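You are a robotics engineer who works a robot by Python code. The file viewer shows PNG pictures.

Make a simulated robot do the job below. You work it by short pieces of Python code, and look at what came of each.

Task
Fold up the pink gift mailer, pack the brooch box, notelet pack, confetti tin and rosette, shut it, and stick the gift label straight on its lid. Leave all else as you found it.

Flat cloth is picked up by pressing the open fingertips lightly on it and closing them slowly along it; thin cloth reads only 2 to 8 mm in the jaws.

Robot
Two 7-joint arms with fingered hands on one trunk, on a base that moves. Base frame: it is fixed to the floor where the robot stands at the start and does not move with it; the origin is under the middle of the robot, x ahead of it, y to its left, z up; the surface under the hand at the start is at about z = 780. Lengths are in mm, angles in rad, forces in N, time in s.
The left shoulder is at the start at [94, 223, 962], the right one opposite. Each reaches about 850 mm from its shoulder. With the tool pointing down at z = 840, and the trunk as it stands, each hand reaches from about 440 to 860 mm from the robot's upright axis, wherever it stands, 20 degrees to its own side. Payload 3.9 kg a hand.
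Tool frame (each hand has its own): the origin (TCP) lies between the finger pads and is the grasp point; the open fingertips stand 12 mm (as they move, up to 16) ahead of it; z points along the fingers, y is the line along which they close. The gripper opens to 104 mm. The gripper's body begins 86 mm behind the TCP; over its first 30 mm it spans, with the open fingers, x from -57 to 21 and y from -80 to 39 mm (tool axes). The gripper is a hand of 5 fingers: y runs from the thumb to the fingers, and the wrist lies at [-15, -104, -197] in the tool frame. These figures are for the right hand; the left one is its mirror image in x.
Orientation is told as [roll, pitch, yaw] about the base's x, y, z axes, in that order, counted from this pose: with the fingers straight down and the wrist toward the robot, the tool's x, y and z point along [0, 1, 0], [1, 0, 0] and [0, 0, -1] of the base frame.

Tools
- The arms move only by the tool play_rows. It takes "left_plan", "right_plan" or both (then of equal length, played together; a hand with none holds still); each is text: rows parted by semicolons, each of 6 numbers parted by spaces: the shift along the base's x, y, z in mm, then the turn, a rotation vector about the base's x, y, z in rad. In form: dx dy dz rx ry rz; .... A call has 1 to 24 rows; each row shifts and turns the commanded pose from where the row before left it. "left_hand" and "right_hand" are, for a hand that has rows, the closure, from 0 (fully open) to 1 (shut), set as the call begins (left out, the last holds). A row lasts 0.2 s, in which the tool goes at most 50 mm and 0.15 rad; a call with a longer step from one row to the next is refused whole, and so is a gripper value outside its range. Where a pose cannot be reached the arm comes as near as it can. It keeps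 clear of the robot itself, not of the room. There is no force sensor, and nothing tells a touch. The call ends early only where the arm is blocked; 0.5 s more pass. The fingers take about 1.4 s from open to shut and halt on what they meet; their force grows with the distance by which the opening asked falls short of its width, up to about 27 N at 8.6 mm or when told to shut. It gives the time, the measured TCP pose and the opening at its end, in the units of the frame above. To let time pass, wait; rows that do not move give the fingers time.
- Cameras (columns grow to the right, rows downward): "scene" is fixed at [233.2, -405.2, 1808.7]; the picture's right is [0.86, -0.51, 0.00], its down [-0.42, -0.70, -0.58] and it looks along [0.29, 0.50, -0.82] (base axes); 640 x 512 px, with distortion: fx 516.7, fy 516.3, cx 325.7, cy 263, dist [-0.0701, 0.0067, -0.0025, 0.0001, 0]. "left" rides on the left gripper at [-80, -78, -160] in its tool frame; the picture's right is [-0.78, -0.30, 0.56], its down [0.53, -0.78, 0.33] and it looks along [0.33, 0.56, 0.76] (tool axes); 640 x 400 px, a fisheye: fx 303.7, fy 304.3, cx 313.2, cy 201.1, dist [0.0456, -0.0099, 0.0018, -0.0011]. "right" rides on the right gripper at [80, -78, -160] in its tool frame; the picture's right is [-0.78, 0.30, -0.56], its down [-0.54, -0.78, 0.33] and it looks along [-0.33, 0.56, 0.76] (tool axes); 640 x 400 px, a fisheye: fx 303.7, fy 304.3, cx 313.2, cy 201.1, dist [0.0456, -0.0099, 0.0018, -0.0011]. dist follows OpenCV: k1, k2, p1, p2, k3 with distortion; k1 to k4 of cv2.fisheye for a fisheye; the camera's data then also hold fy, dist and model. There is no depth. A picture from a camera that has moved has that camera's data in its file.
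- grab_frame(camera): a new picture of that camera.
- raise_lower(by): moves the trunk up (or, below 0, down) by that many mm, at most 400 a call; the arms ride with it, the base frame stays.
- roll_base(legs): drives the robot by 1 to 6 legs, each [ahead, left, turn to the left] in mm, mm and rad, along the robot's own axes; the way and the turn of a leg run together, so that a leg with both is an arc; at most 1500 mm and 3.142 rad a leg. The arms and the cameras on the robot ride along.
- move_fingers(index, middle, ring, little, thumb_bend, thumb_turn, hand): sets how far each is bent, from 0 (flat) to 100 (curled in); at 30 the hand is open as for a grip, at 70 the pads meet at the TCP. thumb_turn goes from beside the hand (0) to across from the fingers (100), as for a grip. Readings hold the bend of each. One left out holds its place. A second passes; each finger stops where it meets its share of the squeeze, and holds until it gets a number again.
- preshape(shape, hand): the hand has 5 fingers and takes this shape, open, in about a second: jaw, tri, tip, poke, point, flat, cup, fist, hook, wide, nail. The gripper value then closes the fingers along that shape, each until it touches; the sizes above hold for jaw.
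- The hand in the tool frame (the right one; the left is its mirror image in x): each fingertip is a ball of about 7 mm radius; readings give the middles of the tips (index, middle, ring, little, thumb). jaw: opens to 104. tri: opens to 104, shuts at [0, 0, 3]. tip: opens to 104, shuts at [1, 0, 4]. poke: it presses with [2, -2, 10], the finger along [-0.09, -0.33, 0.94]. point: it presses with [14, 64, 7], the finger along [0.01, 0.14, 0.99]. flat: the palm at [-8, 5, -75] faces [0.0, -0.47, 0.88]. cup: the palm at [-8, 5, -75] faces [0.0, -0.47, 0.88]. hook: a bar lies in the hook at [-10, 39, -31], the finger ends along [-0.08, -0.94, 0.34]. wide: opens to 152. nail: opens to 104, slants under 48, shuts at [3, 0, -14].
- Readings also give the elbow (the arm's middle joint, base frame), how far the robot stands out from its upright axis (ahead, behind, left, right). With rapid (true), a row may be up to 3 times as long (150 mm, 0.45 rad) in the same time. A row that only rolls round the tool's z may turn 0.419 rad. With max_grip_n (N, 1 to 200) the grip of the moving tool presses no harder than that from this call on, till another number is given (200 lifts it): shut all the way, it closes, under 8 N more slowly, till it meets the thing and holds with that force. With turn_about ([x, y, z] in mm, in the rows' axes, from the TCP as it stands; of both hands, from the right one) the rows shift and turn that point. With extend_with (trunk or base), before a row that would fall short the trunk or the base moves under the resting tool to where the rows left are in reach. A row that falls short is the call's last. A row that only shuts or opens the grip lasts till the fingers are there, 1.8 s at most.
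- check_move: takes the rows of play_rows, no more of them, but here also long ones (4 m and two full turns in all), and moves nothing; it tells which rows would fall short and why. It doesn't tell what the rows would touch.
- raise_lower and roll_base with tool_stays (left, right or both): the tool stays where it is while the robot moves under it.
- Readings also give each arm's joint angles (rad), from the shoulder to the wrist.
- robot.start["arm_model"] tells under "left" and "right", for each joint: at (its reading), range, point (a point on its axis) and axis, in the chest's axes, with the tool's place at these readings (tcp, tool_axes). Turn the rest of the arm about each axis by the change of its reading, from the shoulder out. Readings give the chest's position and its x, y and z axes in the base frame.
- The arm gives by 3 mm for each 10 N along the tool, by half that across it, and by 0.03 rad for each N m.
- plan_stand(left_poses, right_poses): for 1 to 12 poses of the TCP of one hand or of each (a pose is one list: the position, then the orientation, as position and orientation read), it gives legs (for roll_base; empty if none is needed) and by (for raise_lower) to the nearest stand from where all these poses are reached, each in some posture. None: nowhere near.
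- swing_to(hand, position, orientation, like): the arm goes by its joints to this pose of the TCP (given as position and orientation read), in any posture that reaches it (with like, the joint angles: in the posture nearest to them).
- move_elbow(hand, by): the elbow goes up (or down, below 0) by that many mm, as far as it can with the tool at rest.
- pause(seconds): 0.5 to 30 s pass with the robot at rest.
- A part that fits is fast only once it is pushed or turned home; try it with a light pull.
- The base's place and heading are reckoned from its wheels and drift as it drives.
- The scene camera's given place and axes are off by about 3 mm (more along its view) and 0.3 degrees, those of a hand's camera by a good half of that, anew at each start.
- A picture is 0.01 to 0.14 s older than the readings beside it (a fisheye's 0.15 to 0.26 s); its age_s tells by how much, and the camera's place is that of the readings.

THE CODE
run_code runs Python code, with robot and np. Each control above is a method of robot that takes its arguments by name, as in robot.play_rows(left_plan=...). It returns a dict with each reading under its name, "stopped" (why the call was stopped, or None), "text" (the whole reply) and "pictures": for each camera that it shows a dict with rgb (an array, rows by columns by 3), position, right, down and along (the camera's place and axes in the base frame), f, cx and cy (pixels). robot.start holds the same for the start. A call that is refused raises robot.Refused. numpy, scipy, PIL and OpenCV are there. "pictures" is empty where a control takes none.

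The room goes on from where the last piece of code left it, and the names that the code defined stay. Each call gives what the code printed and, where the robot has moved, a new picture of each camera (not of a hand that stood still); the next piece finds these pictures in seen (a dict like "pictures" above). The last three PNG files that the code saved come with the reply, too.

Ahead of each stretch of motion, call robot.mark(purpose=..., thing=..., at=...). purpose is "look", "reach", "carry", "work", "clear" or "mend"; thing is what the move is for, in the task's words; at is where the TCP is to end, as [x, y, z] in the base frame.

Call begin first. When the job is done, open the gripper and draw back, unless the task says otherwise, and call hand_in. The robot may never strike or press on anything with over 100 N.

Request:
begin()

```text
The code runs in /workdir/runs/start0.
clock: 0.0
left_position: [486.4, 312.6, 969.3]
left_orientation: [-0.001, 0.002, 0.0]
left_finger_gap: 103.7
left_shape: jaw
left_bend: [30.0, 30.0, 30.0, 30.0, 30.0, 97.0]
left_fingertips: [[-6.2, 57.7, 3.0], [10.7, 58.9, 3.9], [28.4, 60.1, -0.9], [43.0, 56.6, -19.1], [-0.1, -58.6, 2.3]]
left_joint angles: [1.634, 0.998, -0.473, 2.03, 1.285, -2.012, 0.716]
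left_elbow: [276.1, 493.4, 936.8]
right_position: [456.2, -138.2, 1006.4]
right_orientation: [-0.002, 0.002, -0.002]
right_finger_gap: 103.6
right_shape: jaw
right_bend: [30.0, 30.0, 30.0, 30.0, 30.0, 97.0]
right_fingertips: [[5.9, 57.7, 3.7], [-11.8, 58.8, 3.8], [-27.7, 58.8, -0.2], [-43.0, 57.1, -18.9], [-0.3, -59.3, 2.1]]
right_joint angles: [2.15, 0.668, -0.983, 2.061, -1.672, 2.012, -1.855]
right_elbow: [346.8, -416.1, 1044.3]
trunk travel left (down, up): [-100.0, 291.0]
robot x, y, heading: [-3.8, 0.8, -0.002]
stands out: [562.0, 446.0, 575.0, 488.0]
chest position: [57.8, -0.0, 973.4]
chest axes: [[0.9546, -0.0002, -0.2978], [0.0, 1.0, -0.0007], [0.2978, 0.0007, 0.9546]]
at 0 s; pictures: scene, right, left
```

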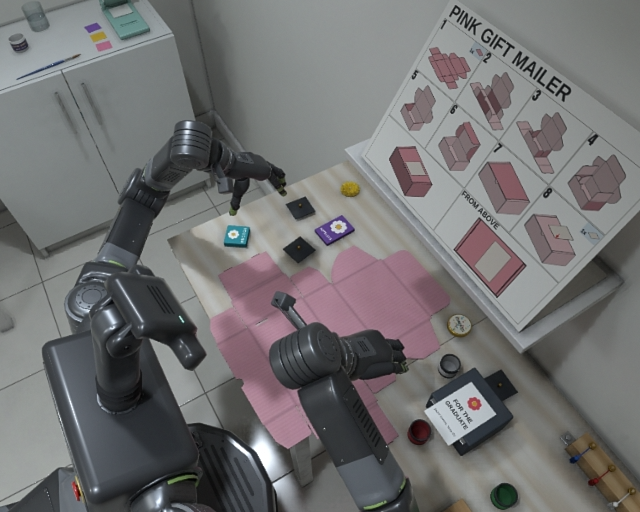

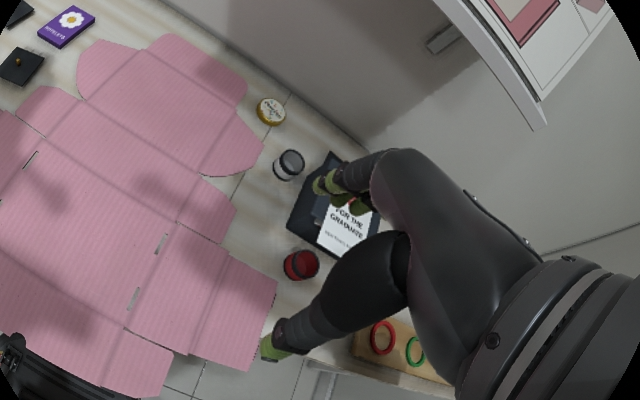

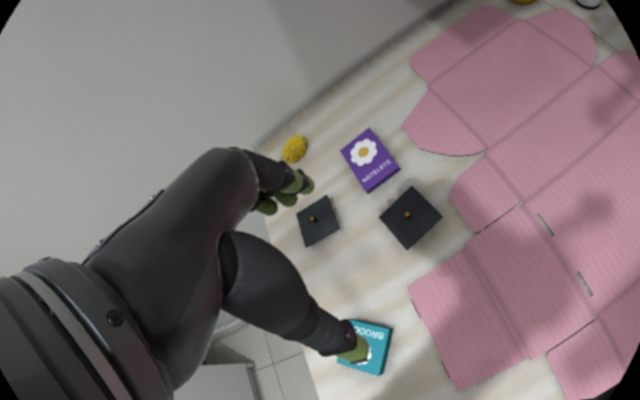

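```python
from PIL import Image
import cv2, json
P=robot.start['pictures']
for k,v in P.items():
    print(k,{kk:(vv if kk!='rgb' else vv.shape) for kk,vv in v.items()})
print([k for k in robot.start.keys()])
print(robot.start['arm_model'])
im=P['scene']['rgb']
Image.fromarray(im[0:350,340:640]).resize((1200,1400),Image.LANCZOS).save('a.png')
Image.fromarray(im[150:512,160:560]).resize((1600,1448),Image.LANCZOS).save('b.png')
```

```text
scene {'position': array([ 233.2, -405.2, 1808.7]), 'right': array([ 0.8612, -0.5083,  0.    ]), 'down': array([-0.4157, -0.7044, -0.5754]), 'along': array([ 0.2925,  0.4955, -0.8179]), 'f': 516.7, 'cx': 325.7, 'cy': 263.0, 'fy': 516.3, 'dist': array([-0.0701,  0.0067, -0.0025,  0.0001,  0.    ]), 'model': 'radial', 'age_s': 0.023, 'rgb': (512, 640, 3)}
right {'position': array([ 378. ,  -60.3, 1167.6]), 'right': array([ 0.2949, -0.777 ,  0.5562]), 'down': array([-0.7785, -0.5329, -0.3315]), 'along': array([ 0.554 , -0.3352, -0.762 ]), 'f': 303.7, 'cx': 313.2, 'cy': 201.1, 'fy': 304.3, 'dist': array([ 0.0456, -0.0099,  0.0018, -0.0011]), 'model': 'fisheye', 'age_s': 0.17, 'rgb': (400, 640, 3)}
left {'position': array([ 408.1,  232.8, 1129.3]), 'right': array([-0.296 , -0.7765, -0.5563]), 'down': array([-0.7778,  0.534 , -0.3316]), 'along': array([ 0.5545,  0.3345, -0.7619]), 'f': 303.7, 'cx': 313.2, 'cy': 201.1, 'fy': 304.3, 'dist': array([ 0.0456, -0.0099,  0.0018, -0.0011]), 'model': 'fisheye', 'age_s': 0.182, 'rgb': (400, 640, 3)}
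['stopped', 'text', 'clock', 'left_position', 'left_orientation', 'left_finger_gap', 'left_shape', 'left_bend', 'left_fingertips', 'left_joint angles', 'left_elbow', 'right_position', 'right_orientation', 'right_finger_gap', 'right_shape', 'right_bend', 'right_fingertips', 'right_joint angles', 'right_elbow', 'trunk travel left (down, up)', 'robot x, y, heading', 'stands out', 'chest position', 'chest axes', 'pictures', 'arm_model']
{'left': {'at': [1.6345, 0.99903, -0.47229, 2.03052, 1.28439, -2.01202, 0.71628], 'range': [[-1.15192, 2.96706], [-0.40143, 2.56563], [-2.56563, 2.56563], [0.03491, 2.51327], [-2.86234, 2.86234], [-2.00713, 2.00713], [-3.00197, 3.00197]], 'point': [[37.4, 152.9, 0.2], [37.4, 222.4, 0.2], [90.4, 305.0, 3.8], [220.6, 493.0, 30.4], [238.0, 448.3, 116.9], [248.2, 326.1, 281.9], [293.0, 326.2, 249.9]], 'axis': [[0.0002, -1.0, -0.0007], [-0.0662, -0.0007, 0.9978], [-0.5398, -0.841, -0.0364], [0.7775, -0.4815, -0.4047], [-0.0498, 0.5942, -0.8027], [-0.3818, -0.754, -0.5345], [-0.8132, -0.0007, 0.5819]], 'slides': [False, False, False, False, False, False, False], 'tcp': [406.9, 311.3, 125.0], 'tool_axes': [[-0.0004, 1.0, 0.0007], [0.9542, 0.0001, 0.2993], [0.2993, 0.0008, -0.9542]]}, 'right': {'at': [2.15025, 0.66759, -0.98192, 2.06106, -1.67237, 2.01236, -1.85528], 'range': [[-1.15192, 2.96706], [-0.40143, 2.56563], [-2.56563, 2.56563], [0.03491, 2.51327], [-2.86234, 2.86234], [-2.00713, 2.00713], [-3.00197, 3.00197]], 'point': [[37.4, -154.2, 0.0], [37.5, -223.7, -0.1], [101.9, -284.6, 42.3], [254.9, -413.6, 156.2], [248.4, -334.4, 215.0], [207.5, -156.1, 308.8], [252.2, -156.1, 276.8]], 'axis': [[0.0002, -1.0, -0.0007], [0.5497, 0.0007, -0.8353], [0.6561, -0.6193, 0.4313], [-0.7443, -0.4367, 0.5053], [-0.199, 0.8673, 0.4564], [-0.5588, 0.2821, -0.7798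], [0.8129, 0.0003, -0.5824]], 'slides': [False, False, False, False, False, False, False], 'tcp': [366.1, -141.0, 151.8], 'tool_axes': [[0.0007, 1.0, 0.0014], [0.9543, -0.001, 0.2987], [0.2987, 0.0012, -0.9543]]}}
at 0 s; pictures: a.png, b.png
```

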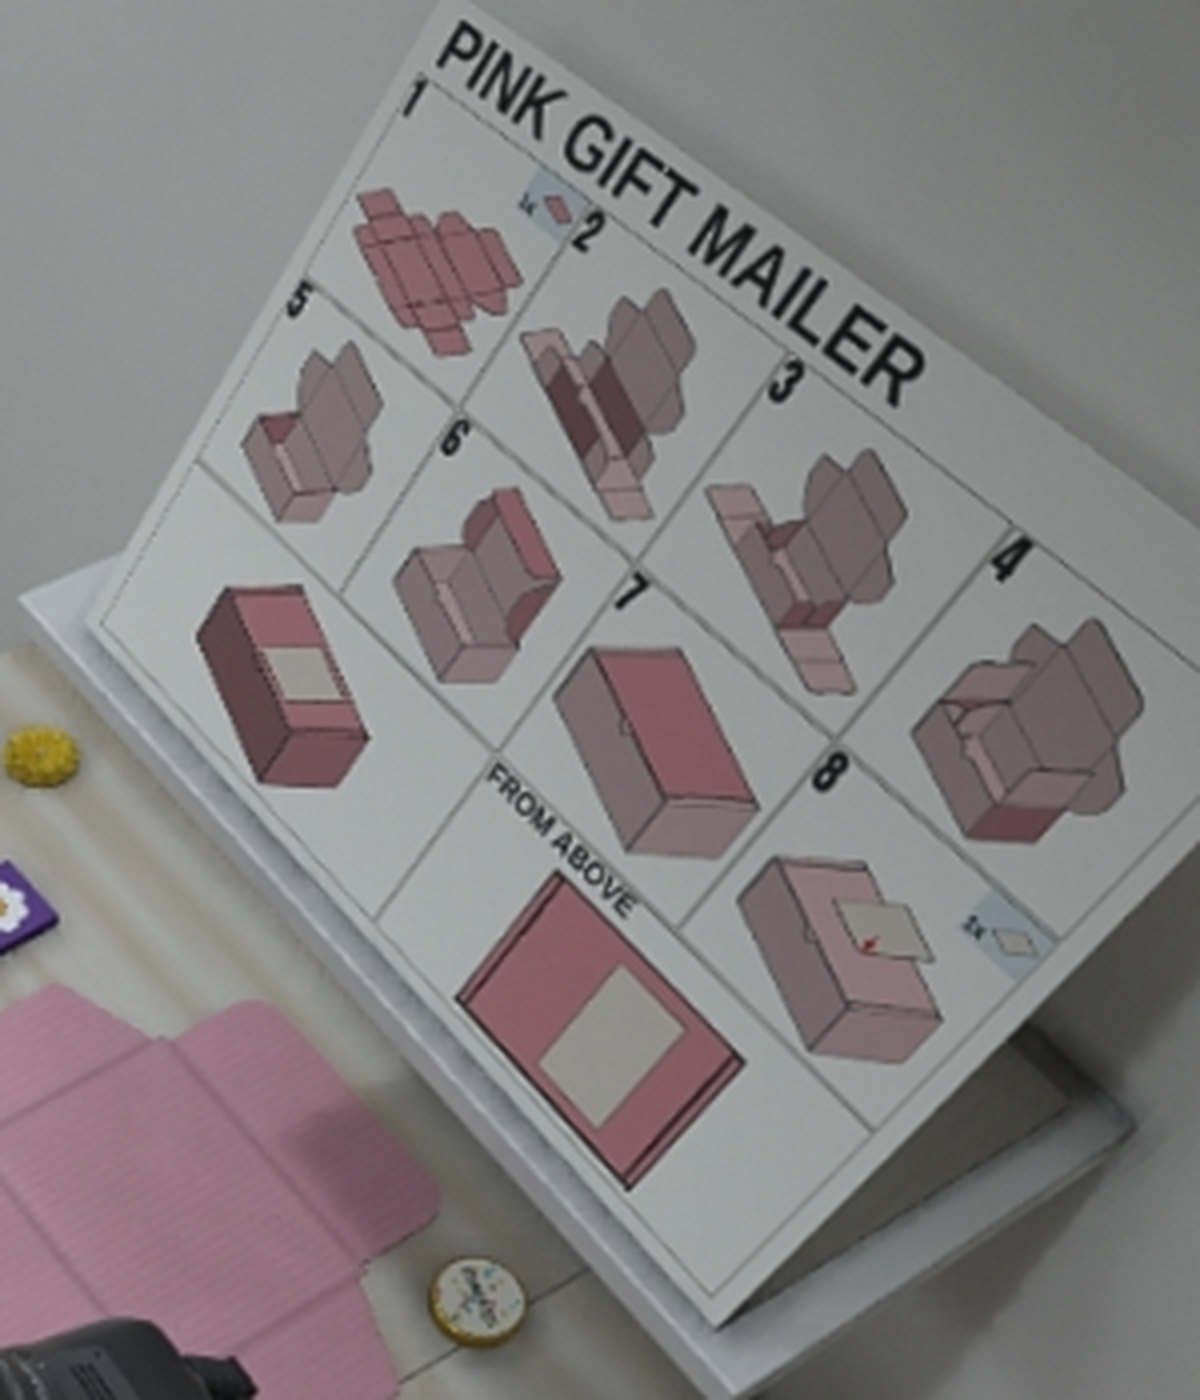

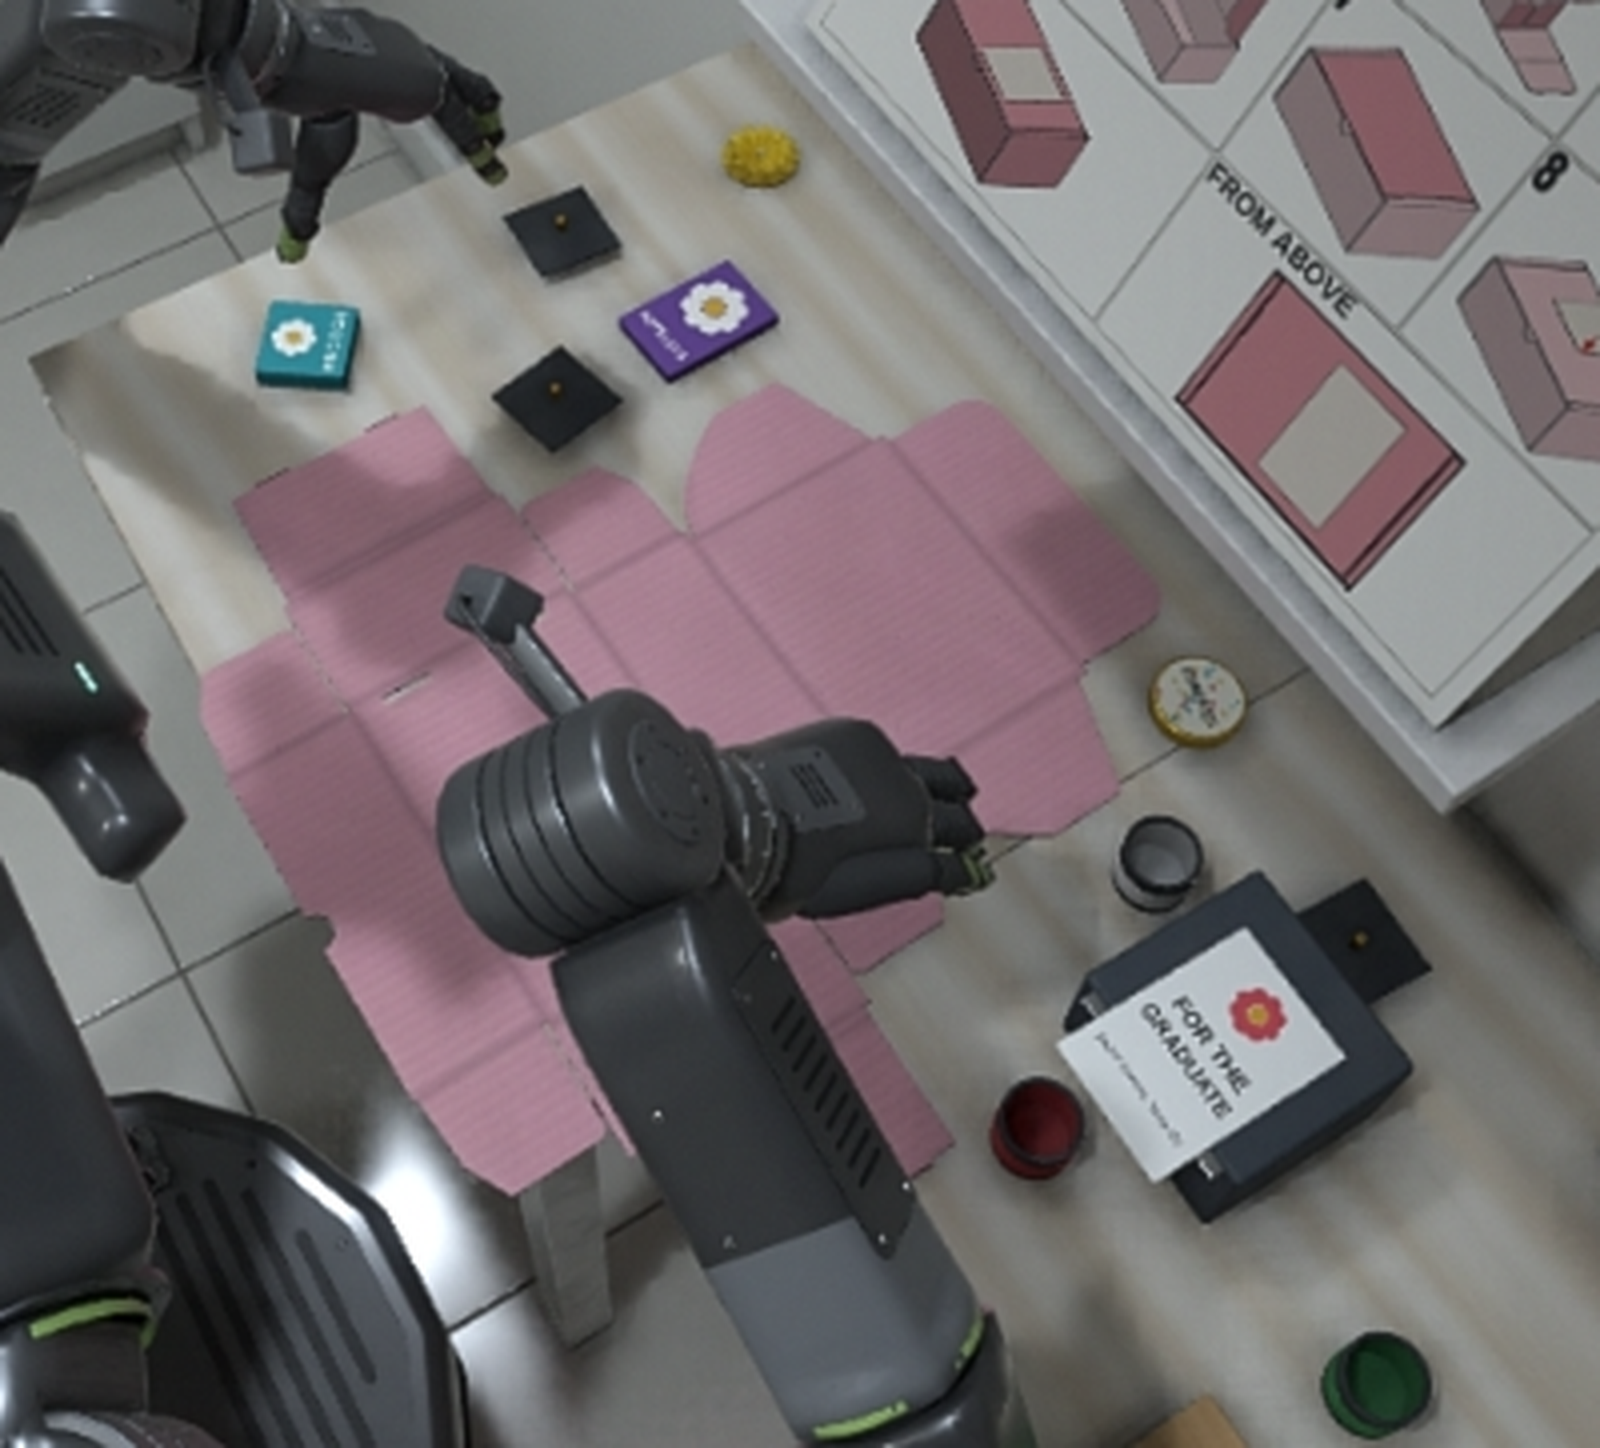

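```python
def camR(c): return np.array([c['right'],c['down'],c['along']],float)
def camK(c): return np.array([[c['f'],0,c['cx']],[0,c.get('fy',c['f']),c['cy']],[0,0,1]],float)
def proj(c,X):
    X=np.asarray(X,float); sh=X.shape[:-1]
    Y=(X.reshape(-1,3)-c['position'])@camR(c).T
    d=np.array(c['dist'],float); fy=c.get('fy',c['f'])
    if c['model']=='fisheye':
        r=np.hypot(Y[:,0],Y[:,1]); th=np.arctan2(r,Y[:,2])
        thd=th*(1+d[0]*th**2+d[1]*th**4+d[2]*th**6+d[3]*th**8)
        s=thd/np.maximum(r,1e-9)
        u=Y[:,0]*s*c['f']+c['cx']; v=Y[:,1]*s*fy+c['cy']
        bad=th>1.45
    else:
        x=Y[:,0]/Y[:,2]; y=Y[:,1]/Y[:,2]; r2=x*x+y*y
        k=1+d[0]*r2+d[1]*r2**2+d[4]*r2**3
        xd=x*k+2*d[2]*x*y+d[3]*(r2+2*x*x); yd=y*k+d[2]*(r2+2*y*y)+2*d[3]*x*y
        u=xd*c['f']+c['cx']; v=yd*fy+c['cy']; bad=(Y[:,2]<=0)|(r2>2)
    u[bad]=-1e4; v[bad]=-1e4
    return np.stack([u,v],-1).reshape(sh+(2,))
def ray(c,uv):
    uv=np.asarray(uv,float).reshape(-1,1,2)
    if c['model']=='fisheye':
        n=cv2.fisheye.undistortPoints(uv,camK(c),np.array(c['dist'],float).reshape(4,1))
    else:
        n=cv2.undistortPoints(uv,camK(c),np.array(c['dist'],float))
    n=n.reshape(-1,2); d=np.c_[n,np.ones(len(n))]@camR(c)
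    return d/np.linalg.norm(d,axis=1,keepdims=True)
def onz(c,uv,z):
    d=ray(c,uv); t=(z-c['position'][2])/d[:,2]
    r=c['position']+d*t[:,None]
    return r[0] if len(r)==1 else r
def tri(*obs):
    A=np.zeros((3,3));b=np.zeros(3);L=[]
    for c,uv in obs:
        d=ray(c,uv)[0]; M=np.eye(3)-np.outer(d,d); A+=M; b+=M@c['position']; L.append((M,c['position']))
    X=np.linalg.solve(A,b)
    return X,[round(float(np.linalg.norm(M@(X-p))),1) for M,p in L]
def ortho(c,z,x0,x1,y0,y1,s=2,grid=50,name=None):
    # picture: up=+x, left=+y
    xs=np.arange(x1,x0,-1/s); ys=np.arange(y1,y0,-1/s)
    X,Y=np.meshgrid(xs,ys,indexing='ij')
    uv=proj(c,np.stack([X,Y,np.full_like(X,z)],-1)).astype(np.float32)
    o=cv2.remap(c['rgb'],uv[...,0],uv[...,1],cv2.INTER_CUBIC)
    o=np.ascontiguousarray(o)
    if grid:
        ov=o.copy()
        for x in np.arange(np.ceil(x0/grid)*grid,x1+1e-6,grid):
            r=int((x1-x)*s); cv2.line(ov,(0,r),(o.shape[1],r),(0,255,255),1)
        for y in np.arange(np.ceil(y0/grid)*grid,y1+1e-6,grid):
            r=int((y1-y)*s); cv2.line(ov,(r,0),(r,o.shape[0]),(0,255,255),1)
        o=cv2.addWeighted(ov,0.3,o,0.7,0)
        for x in np.arange(np.ceil(x0/grid)*grid,x1+1e-6,grid):
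            r=int((x1-x)*s); cv2.putText(o,str(int(x)),(2,r-2),0,0.45,(255,255,0),1)
        for y in np.arange(np.ceil(y0/grid)*grid,y1+1e-6,grid):
            r=int((y1-y)*s); cv2.putText(o,str(int(y)),(r+2,12),0,0.45,(255,255,0),1)
    if name: Image.fromarray(o).save(name)
    return o
P0=P
ortho(P['scene'],780,200,900,-450,600,1.5,name='a.png')
ortho(P['right'],780,200,900,-450,600,1.5,name='b.png')
ortho(P['left'],780,200,900,-450,600,1.5,name='c.png')
```

```text
at 0 s; pictures: a.png, b.png, c.png
```

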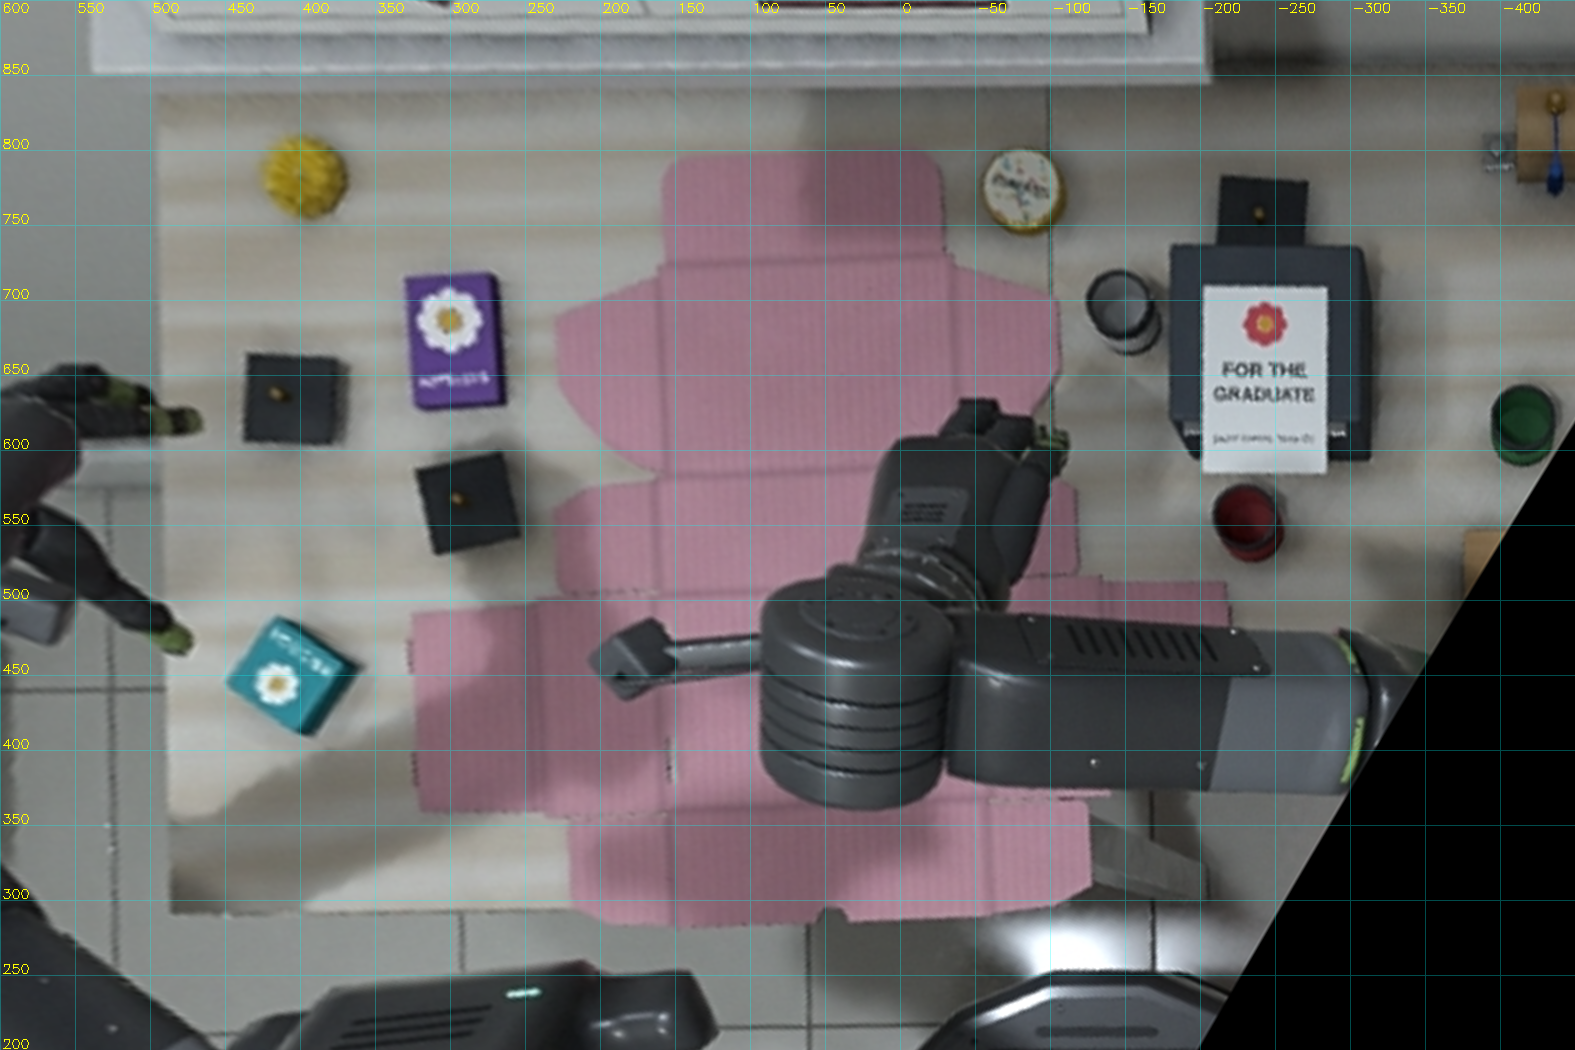

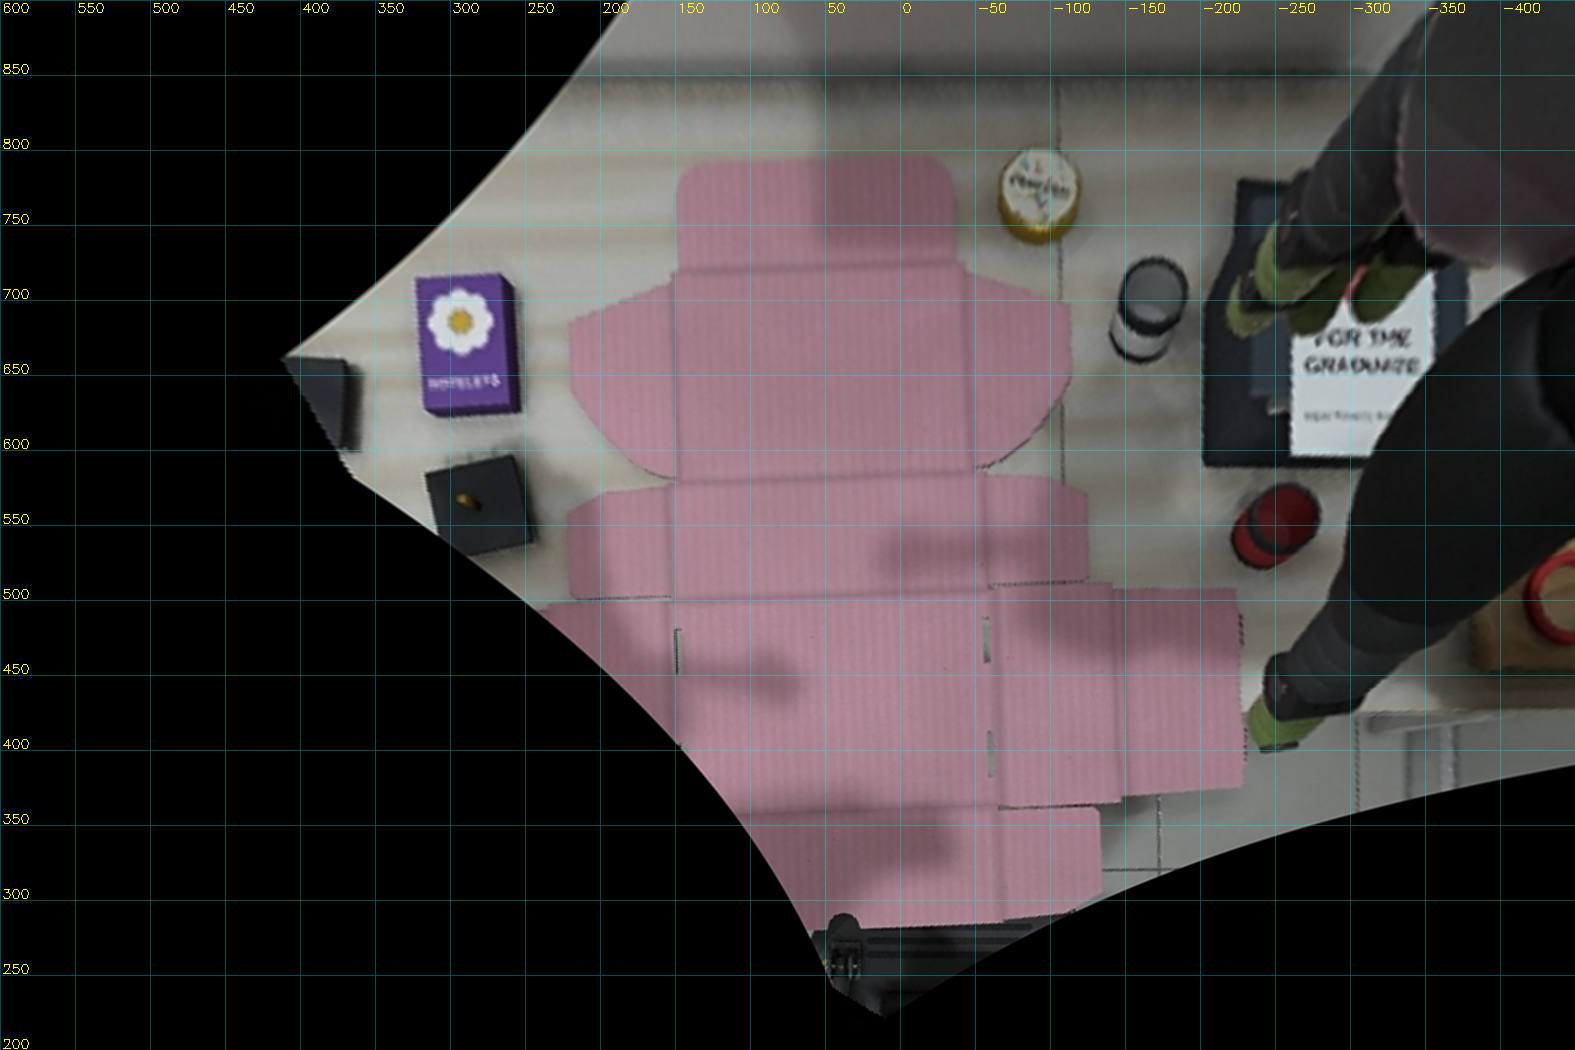

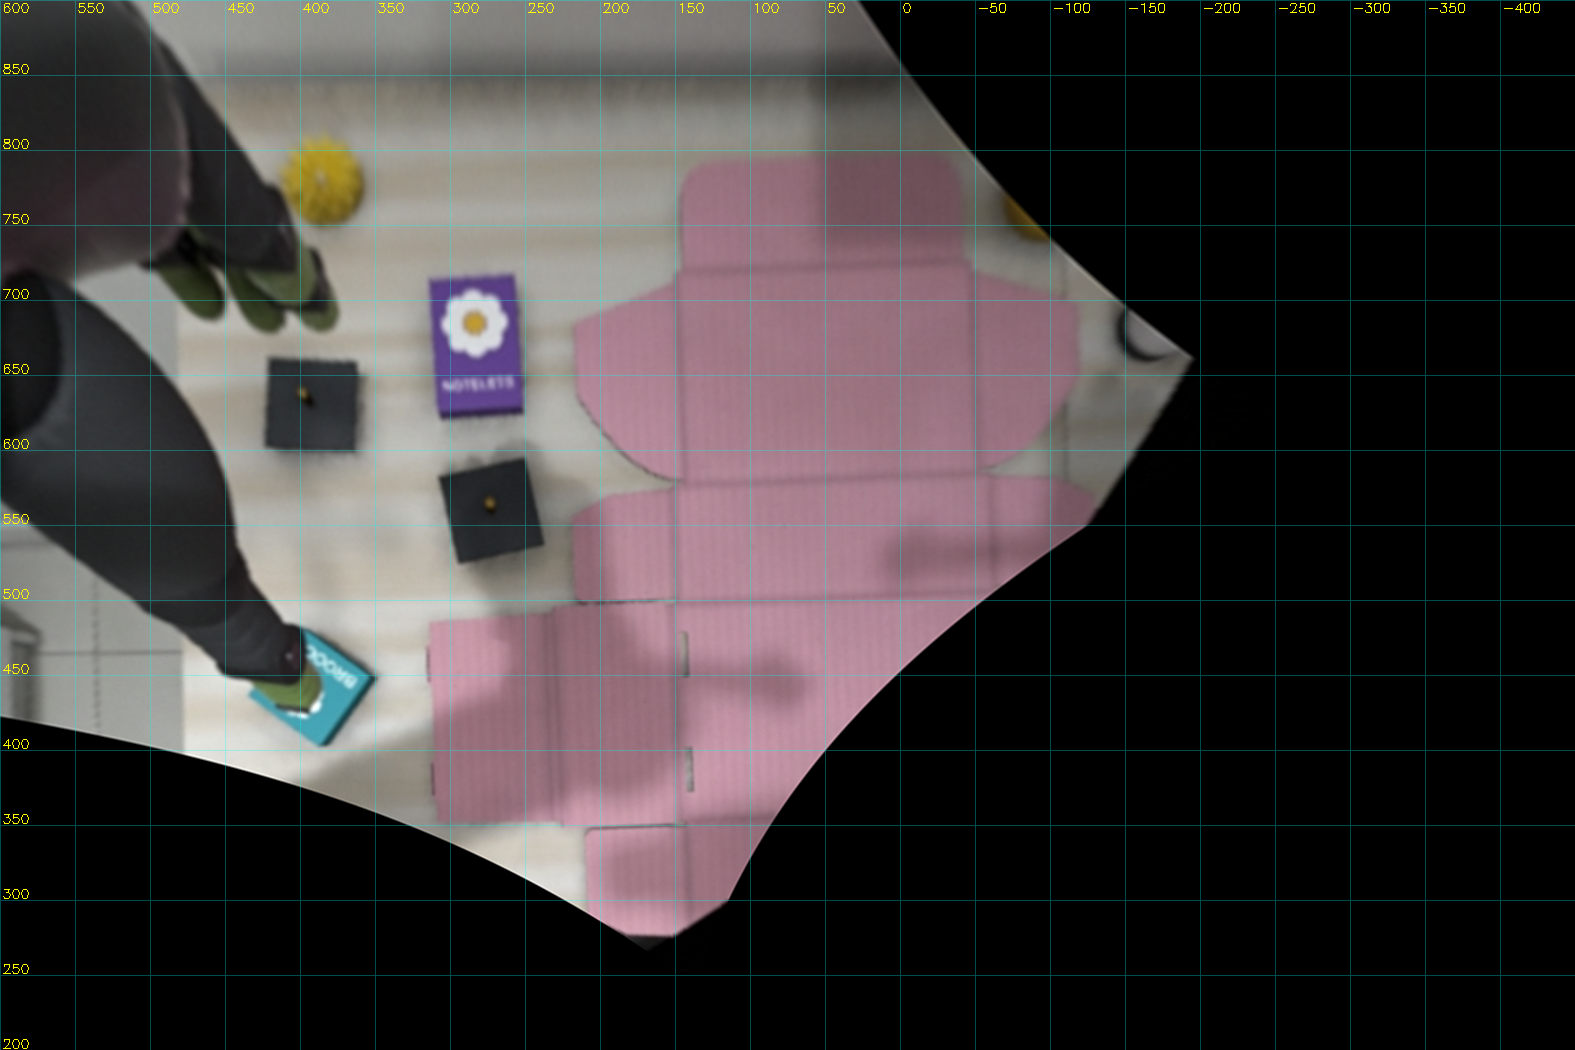

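```python
c=P['scene']
# board corners approx in scene pixels
def und(c,uv):
    return cv2.undistortPoints(np.array(uv,float).reshape(-1,1,2),camK(c),np.array(c['dist'],float)).reshape(-1,2)
src=[(340+420/4,72/4),(340+102/4,625/4),(340+712/4,1297/4),(340+1058/4,938/4)]
# board: top-left of cell 1, bottom-left, bottom right, right of row2 bottom
dst=[(0,0),(0,1200),(1600,1200),(1600,400)]
n=und(c,src)
H=cv2.getPerspectiveTransform(np.float32(dst),np.float32(n))
def warp(x0,x1,y0,y1,s):
    X,Y=np.meshgrid(np.arange(x0,x1,1/s),np.arange(y0,y1,1/s))
    q=np.stack([X,Y,np.ones_like(X)],-1)@H.T
    q=q/q[...,2:]
    W=q@camR(c)*1000+c['position']
    uv=proj(c,W).astype(np.float32)
    return cv2.remap(c['rgb'],uv[...,0],uv[...,1],cv2.INTER_LANCZOS4)
o=warp(-50,1650,-150,1250,1)
o=np.clip(o.astype(float)*1.5,0,255).astype(np.uint8)
Image.fromarray(o).save('a.png')
Image.fromarray(P['right']['rgb']).resize((1920,1200),Image.LANCZOS).save('b.png')
Image.fromarray(P['left']['rgb']).resize((1920,1200),Image.LANCZOS).save('c.png')
```

```text
at 0 s; pictures: a.png, b.png, c.png
```

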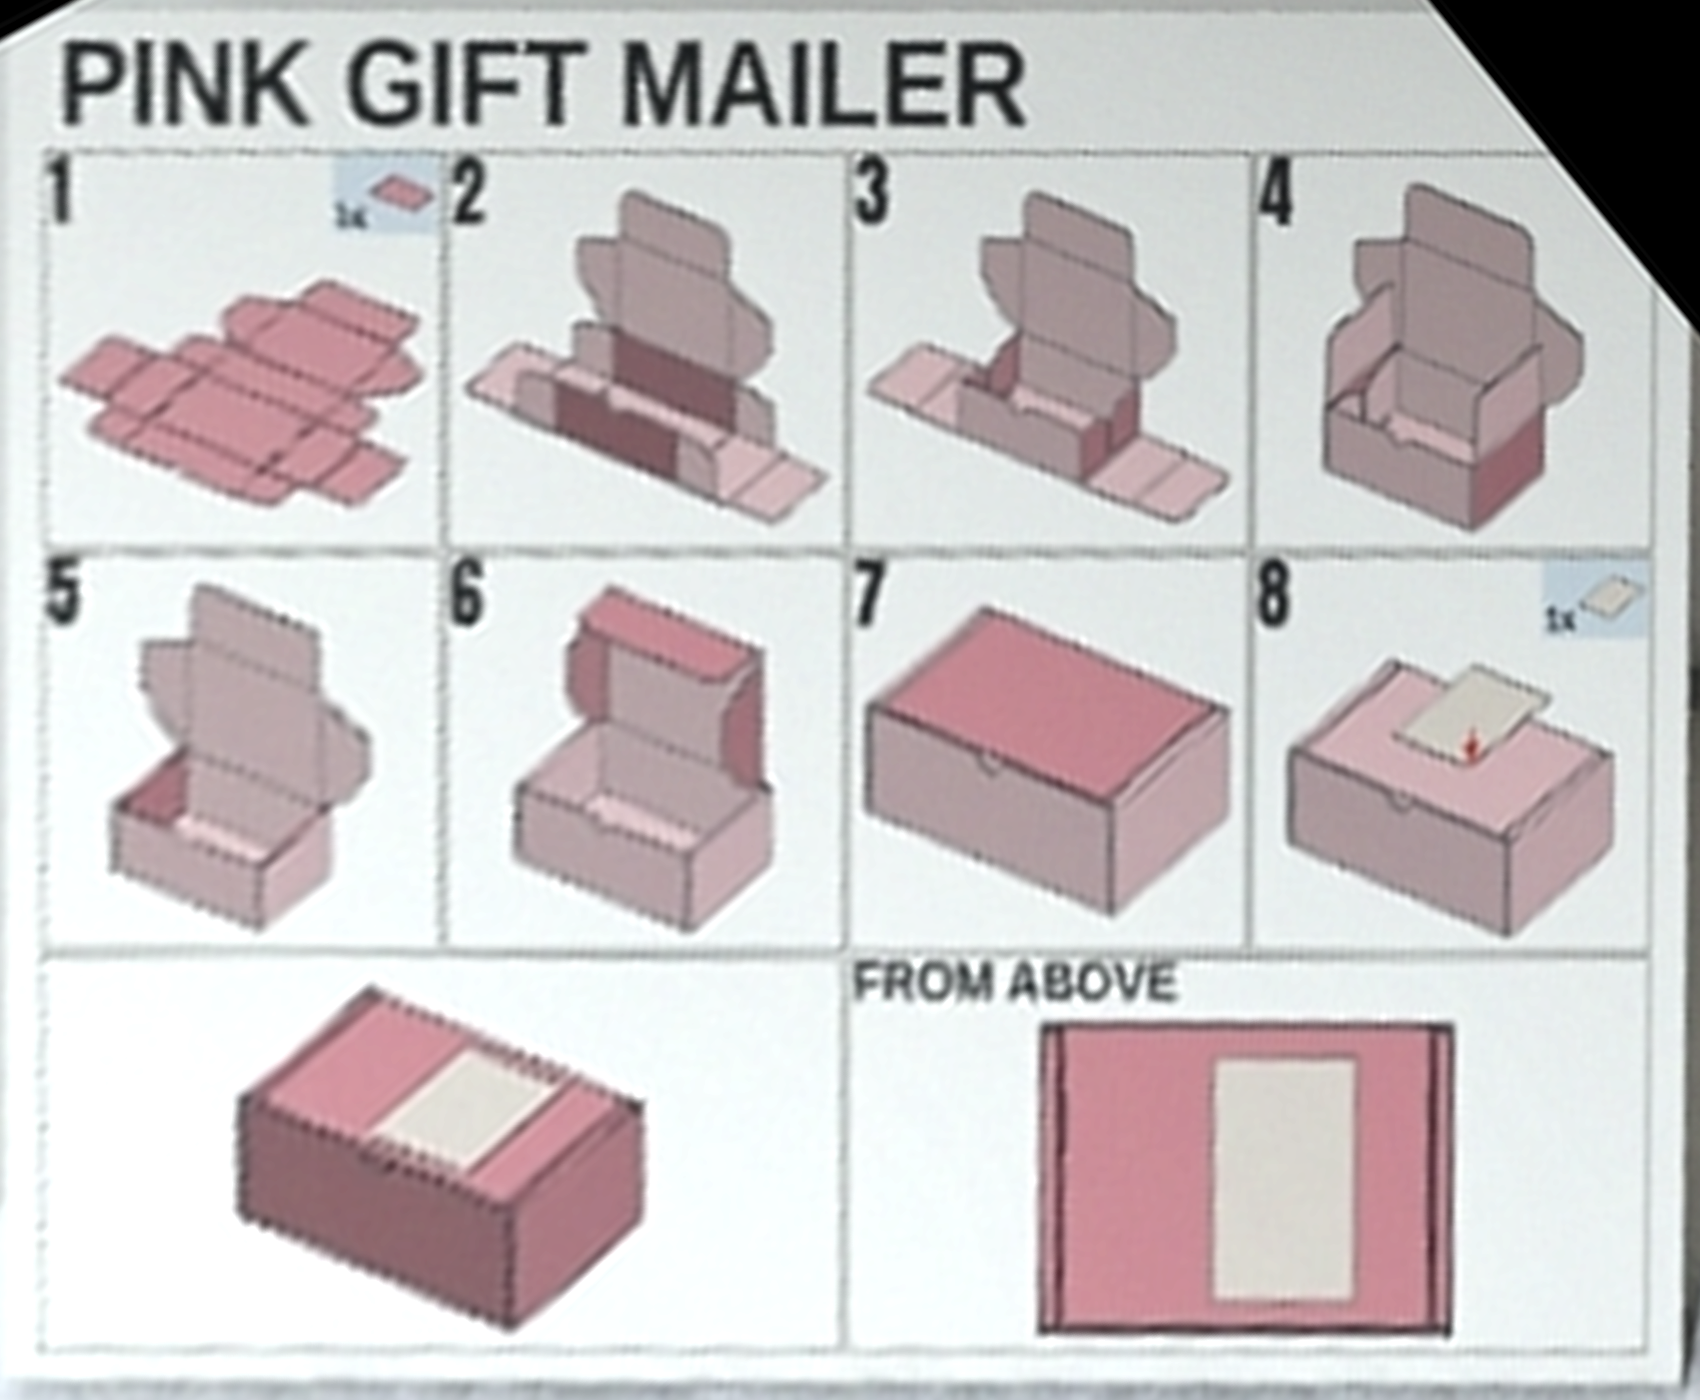

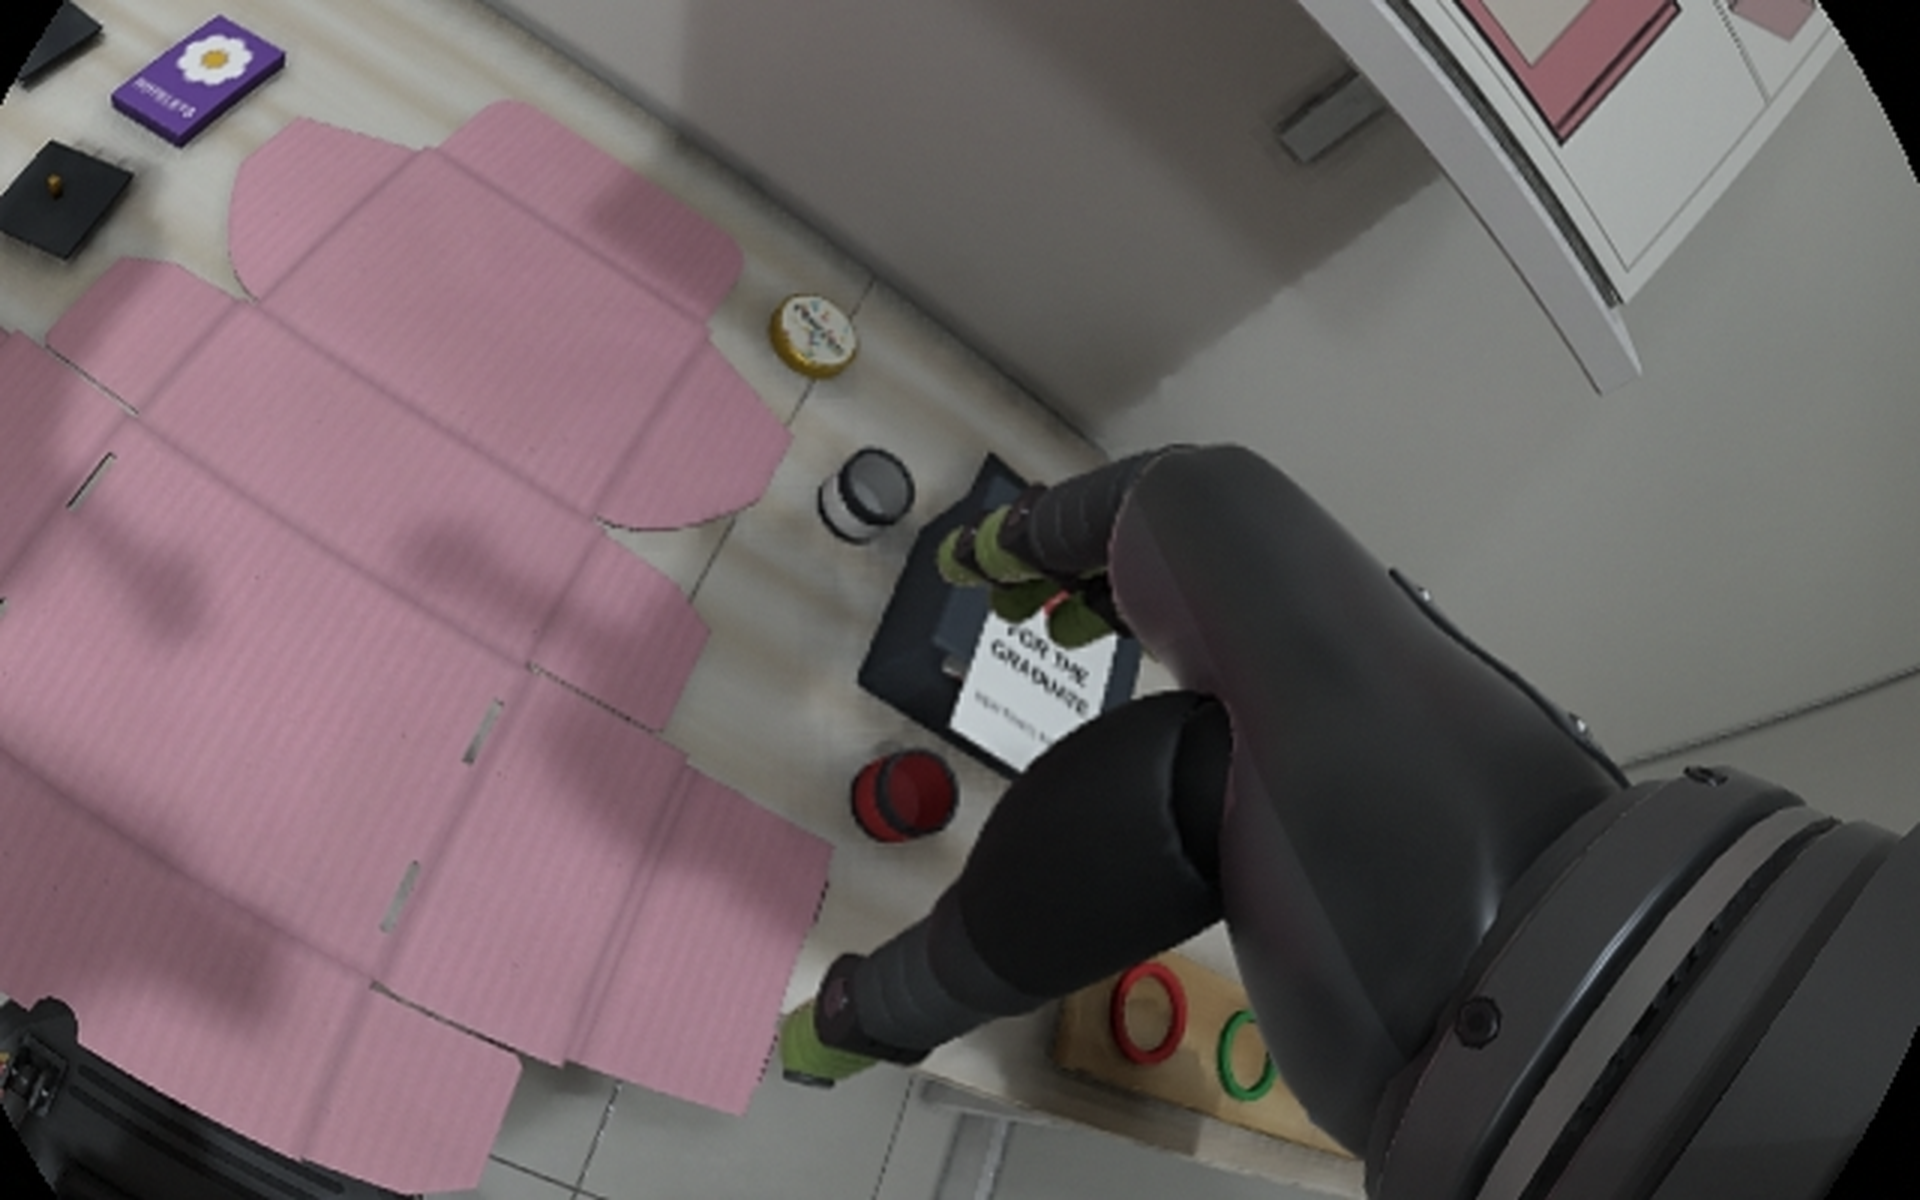

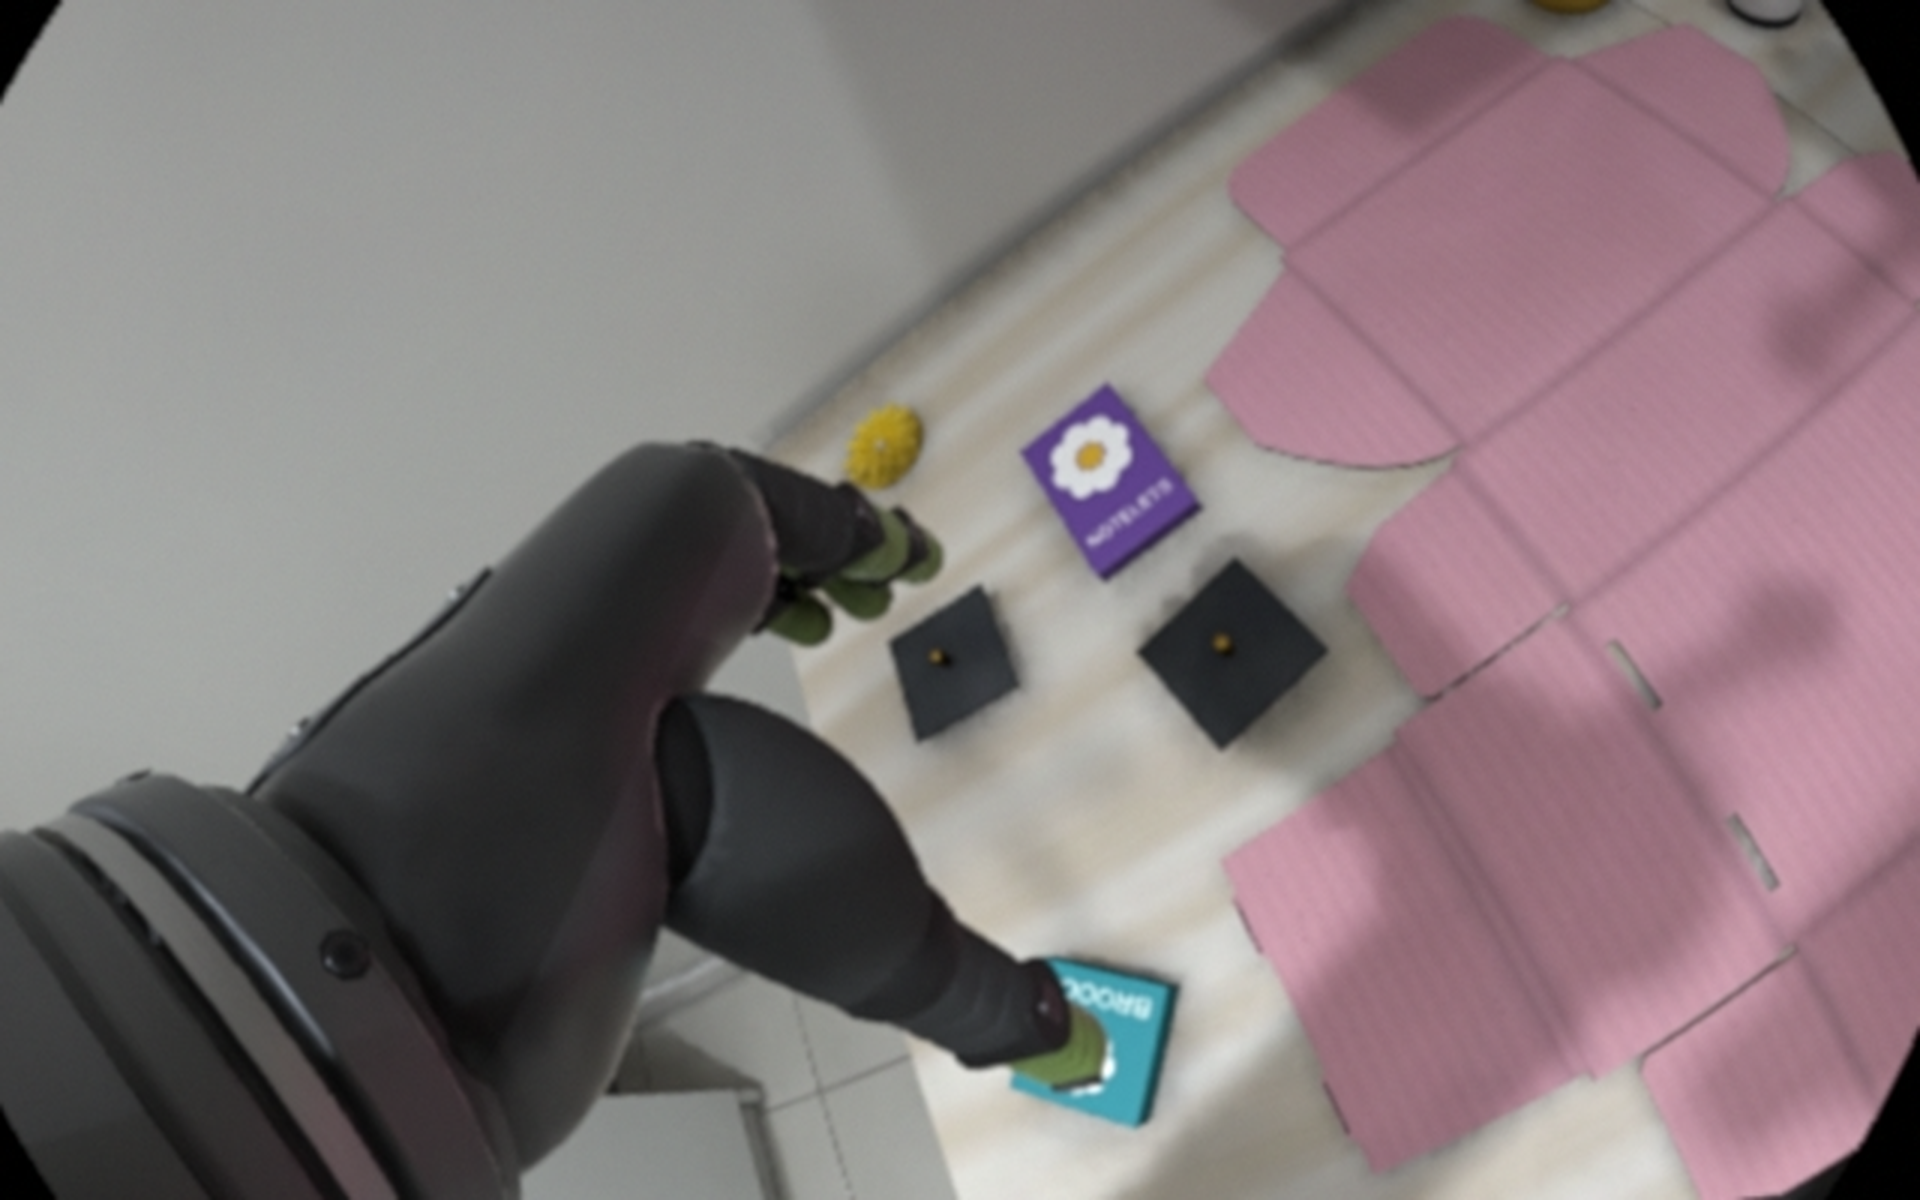

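```python
S,Rr,L=P['scene'],P['right'],P['left']
def t3(*a): return tri(*a)
f=lambda u,v:((u+0.5)/3-0.5,(v+0.5)/3-0.5)
g=lambda u,v:(160+(u+0.5)/4-0.5,150+(v+0.5)/4-0.5)
h=lambda u,v:(340+(u+0.5)/4-0.5,(v+0.5)/4-0.5)
print('shelf corner',tri((S,h(735,1397)),(Rr,f(1641,374))))
print('wing L corner',tri((Rr,f(299,116)),(L,f(1204,378))), tri((Rr,f(299,116)),(L,f(1204,378)),(S,g(778,382))))
print('wing R corner',tri((Rr,f(794,433)),(L,f(1690,24))))
print('slot end',tri((Rr,f(111,456)),(L,f(1613,644))))
print('lid hinge L',tri((Rr,f(257,300)),(L,f(1463,445))))
print('notelet corner',tri((Rr,f(220,16)),(L,f(1020,452))),tri((Rr,f(285,57)),(L,f(1107,384))))
print('cap knob',tri((Rr,f(54,181)),(L,f(1222,642))))
print('label corner',tri((Rr,f(950,728)),(S,g(1058,1044))))
ortho(Rr,783,260,620,-250,200,3.5,grid=20,name='a.png')
ortho(L,783,260,620,-50,400,3.5,grid=20,name='b.png')
```

```text
shelf corner (array([ 637.52991898, -275.99075963, 1139.16029585]), [2.8, 2.8])
wing L corner (array([680.99761721, 217.23637502, 784.7486545 ]), [0.6, 0.6]) (array([682.37925342, 219.11642394, 786.66007646]), [2.5, 3.5, 5.8])
wing R corner (array([ 690.59550326, -111.16826618,  788.1247406 ]), [1.4, 1.4])
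slot end (array([477.43968022, 145.33492501, 785.74671793]), [0.9, 0.9])
lid hinge L (array([577.09990047, 145.5337279 , 786.34419447]), [0.8, 0.8])
notelet corner (array([705.45625186, 312.13871548, 789.43738843]), [0.3, 0.3]) (array([708.97819783, 257.36991074, 787.61225788]), [0.4, 0.4])
cap knob (array([555.75120076, 270.72113699, 802.09211586]), [0.8, 0.8])
label corner (array([ 555.07024913, -219.44135292,  860.29343114]), [3.8, 3.8])
at 0 s; pictures: a.png, b.png
```

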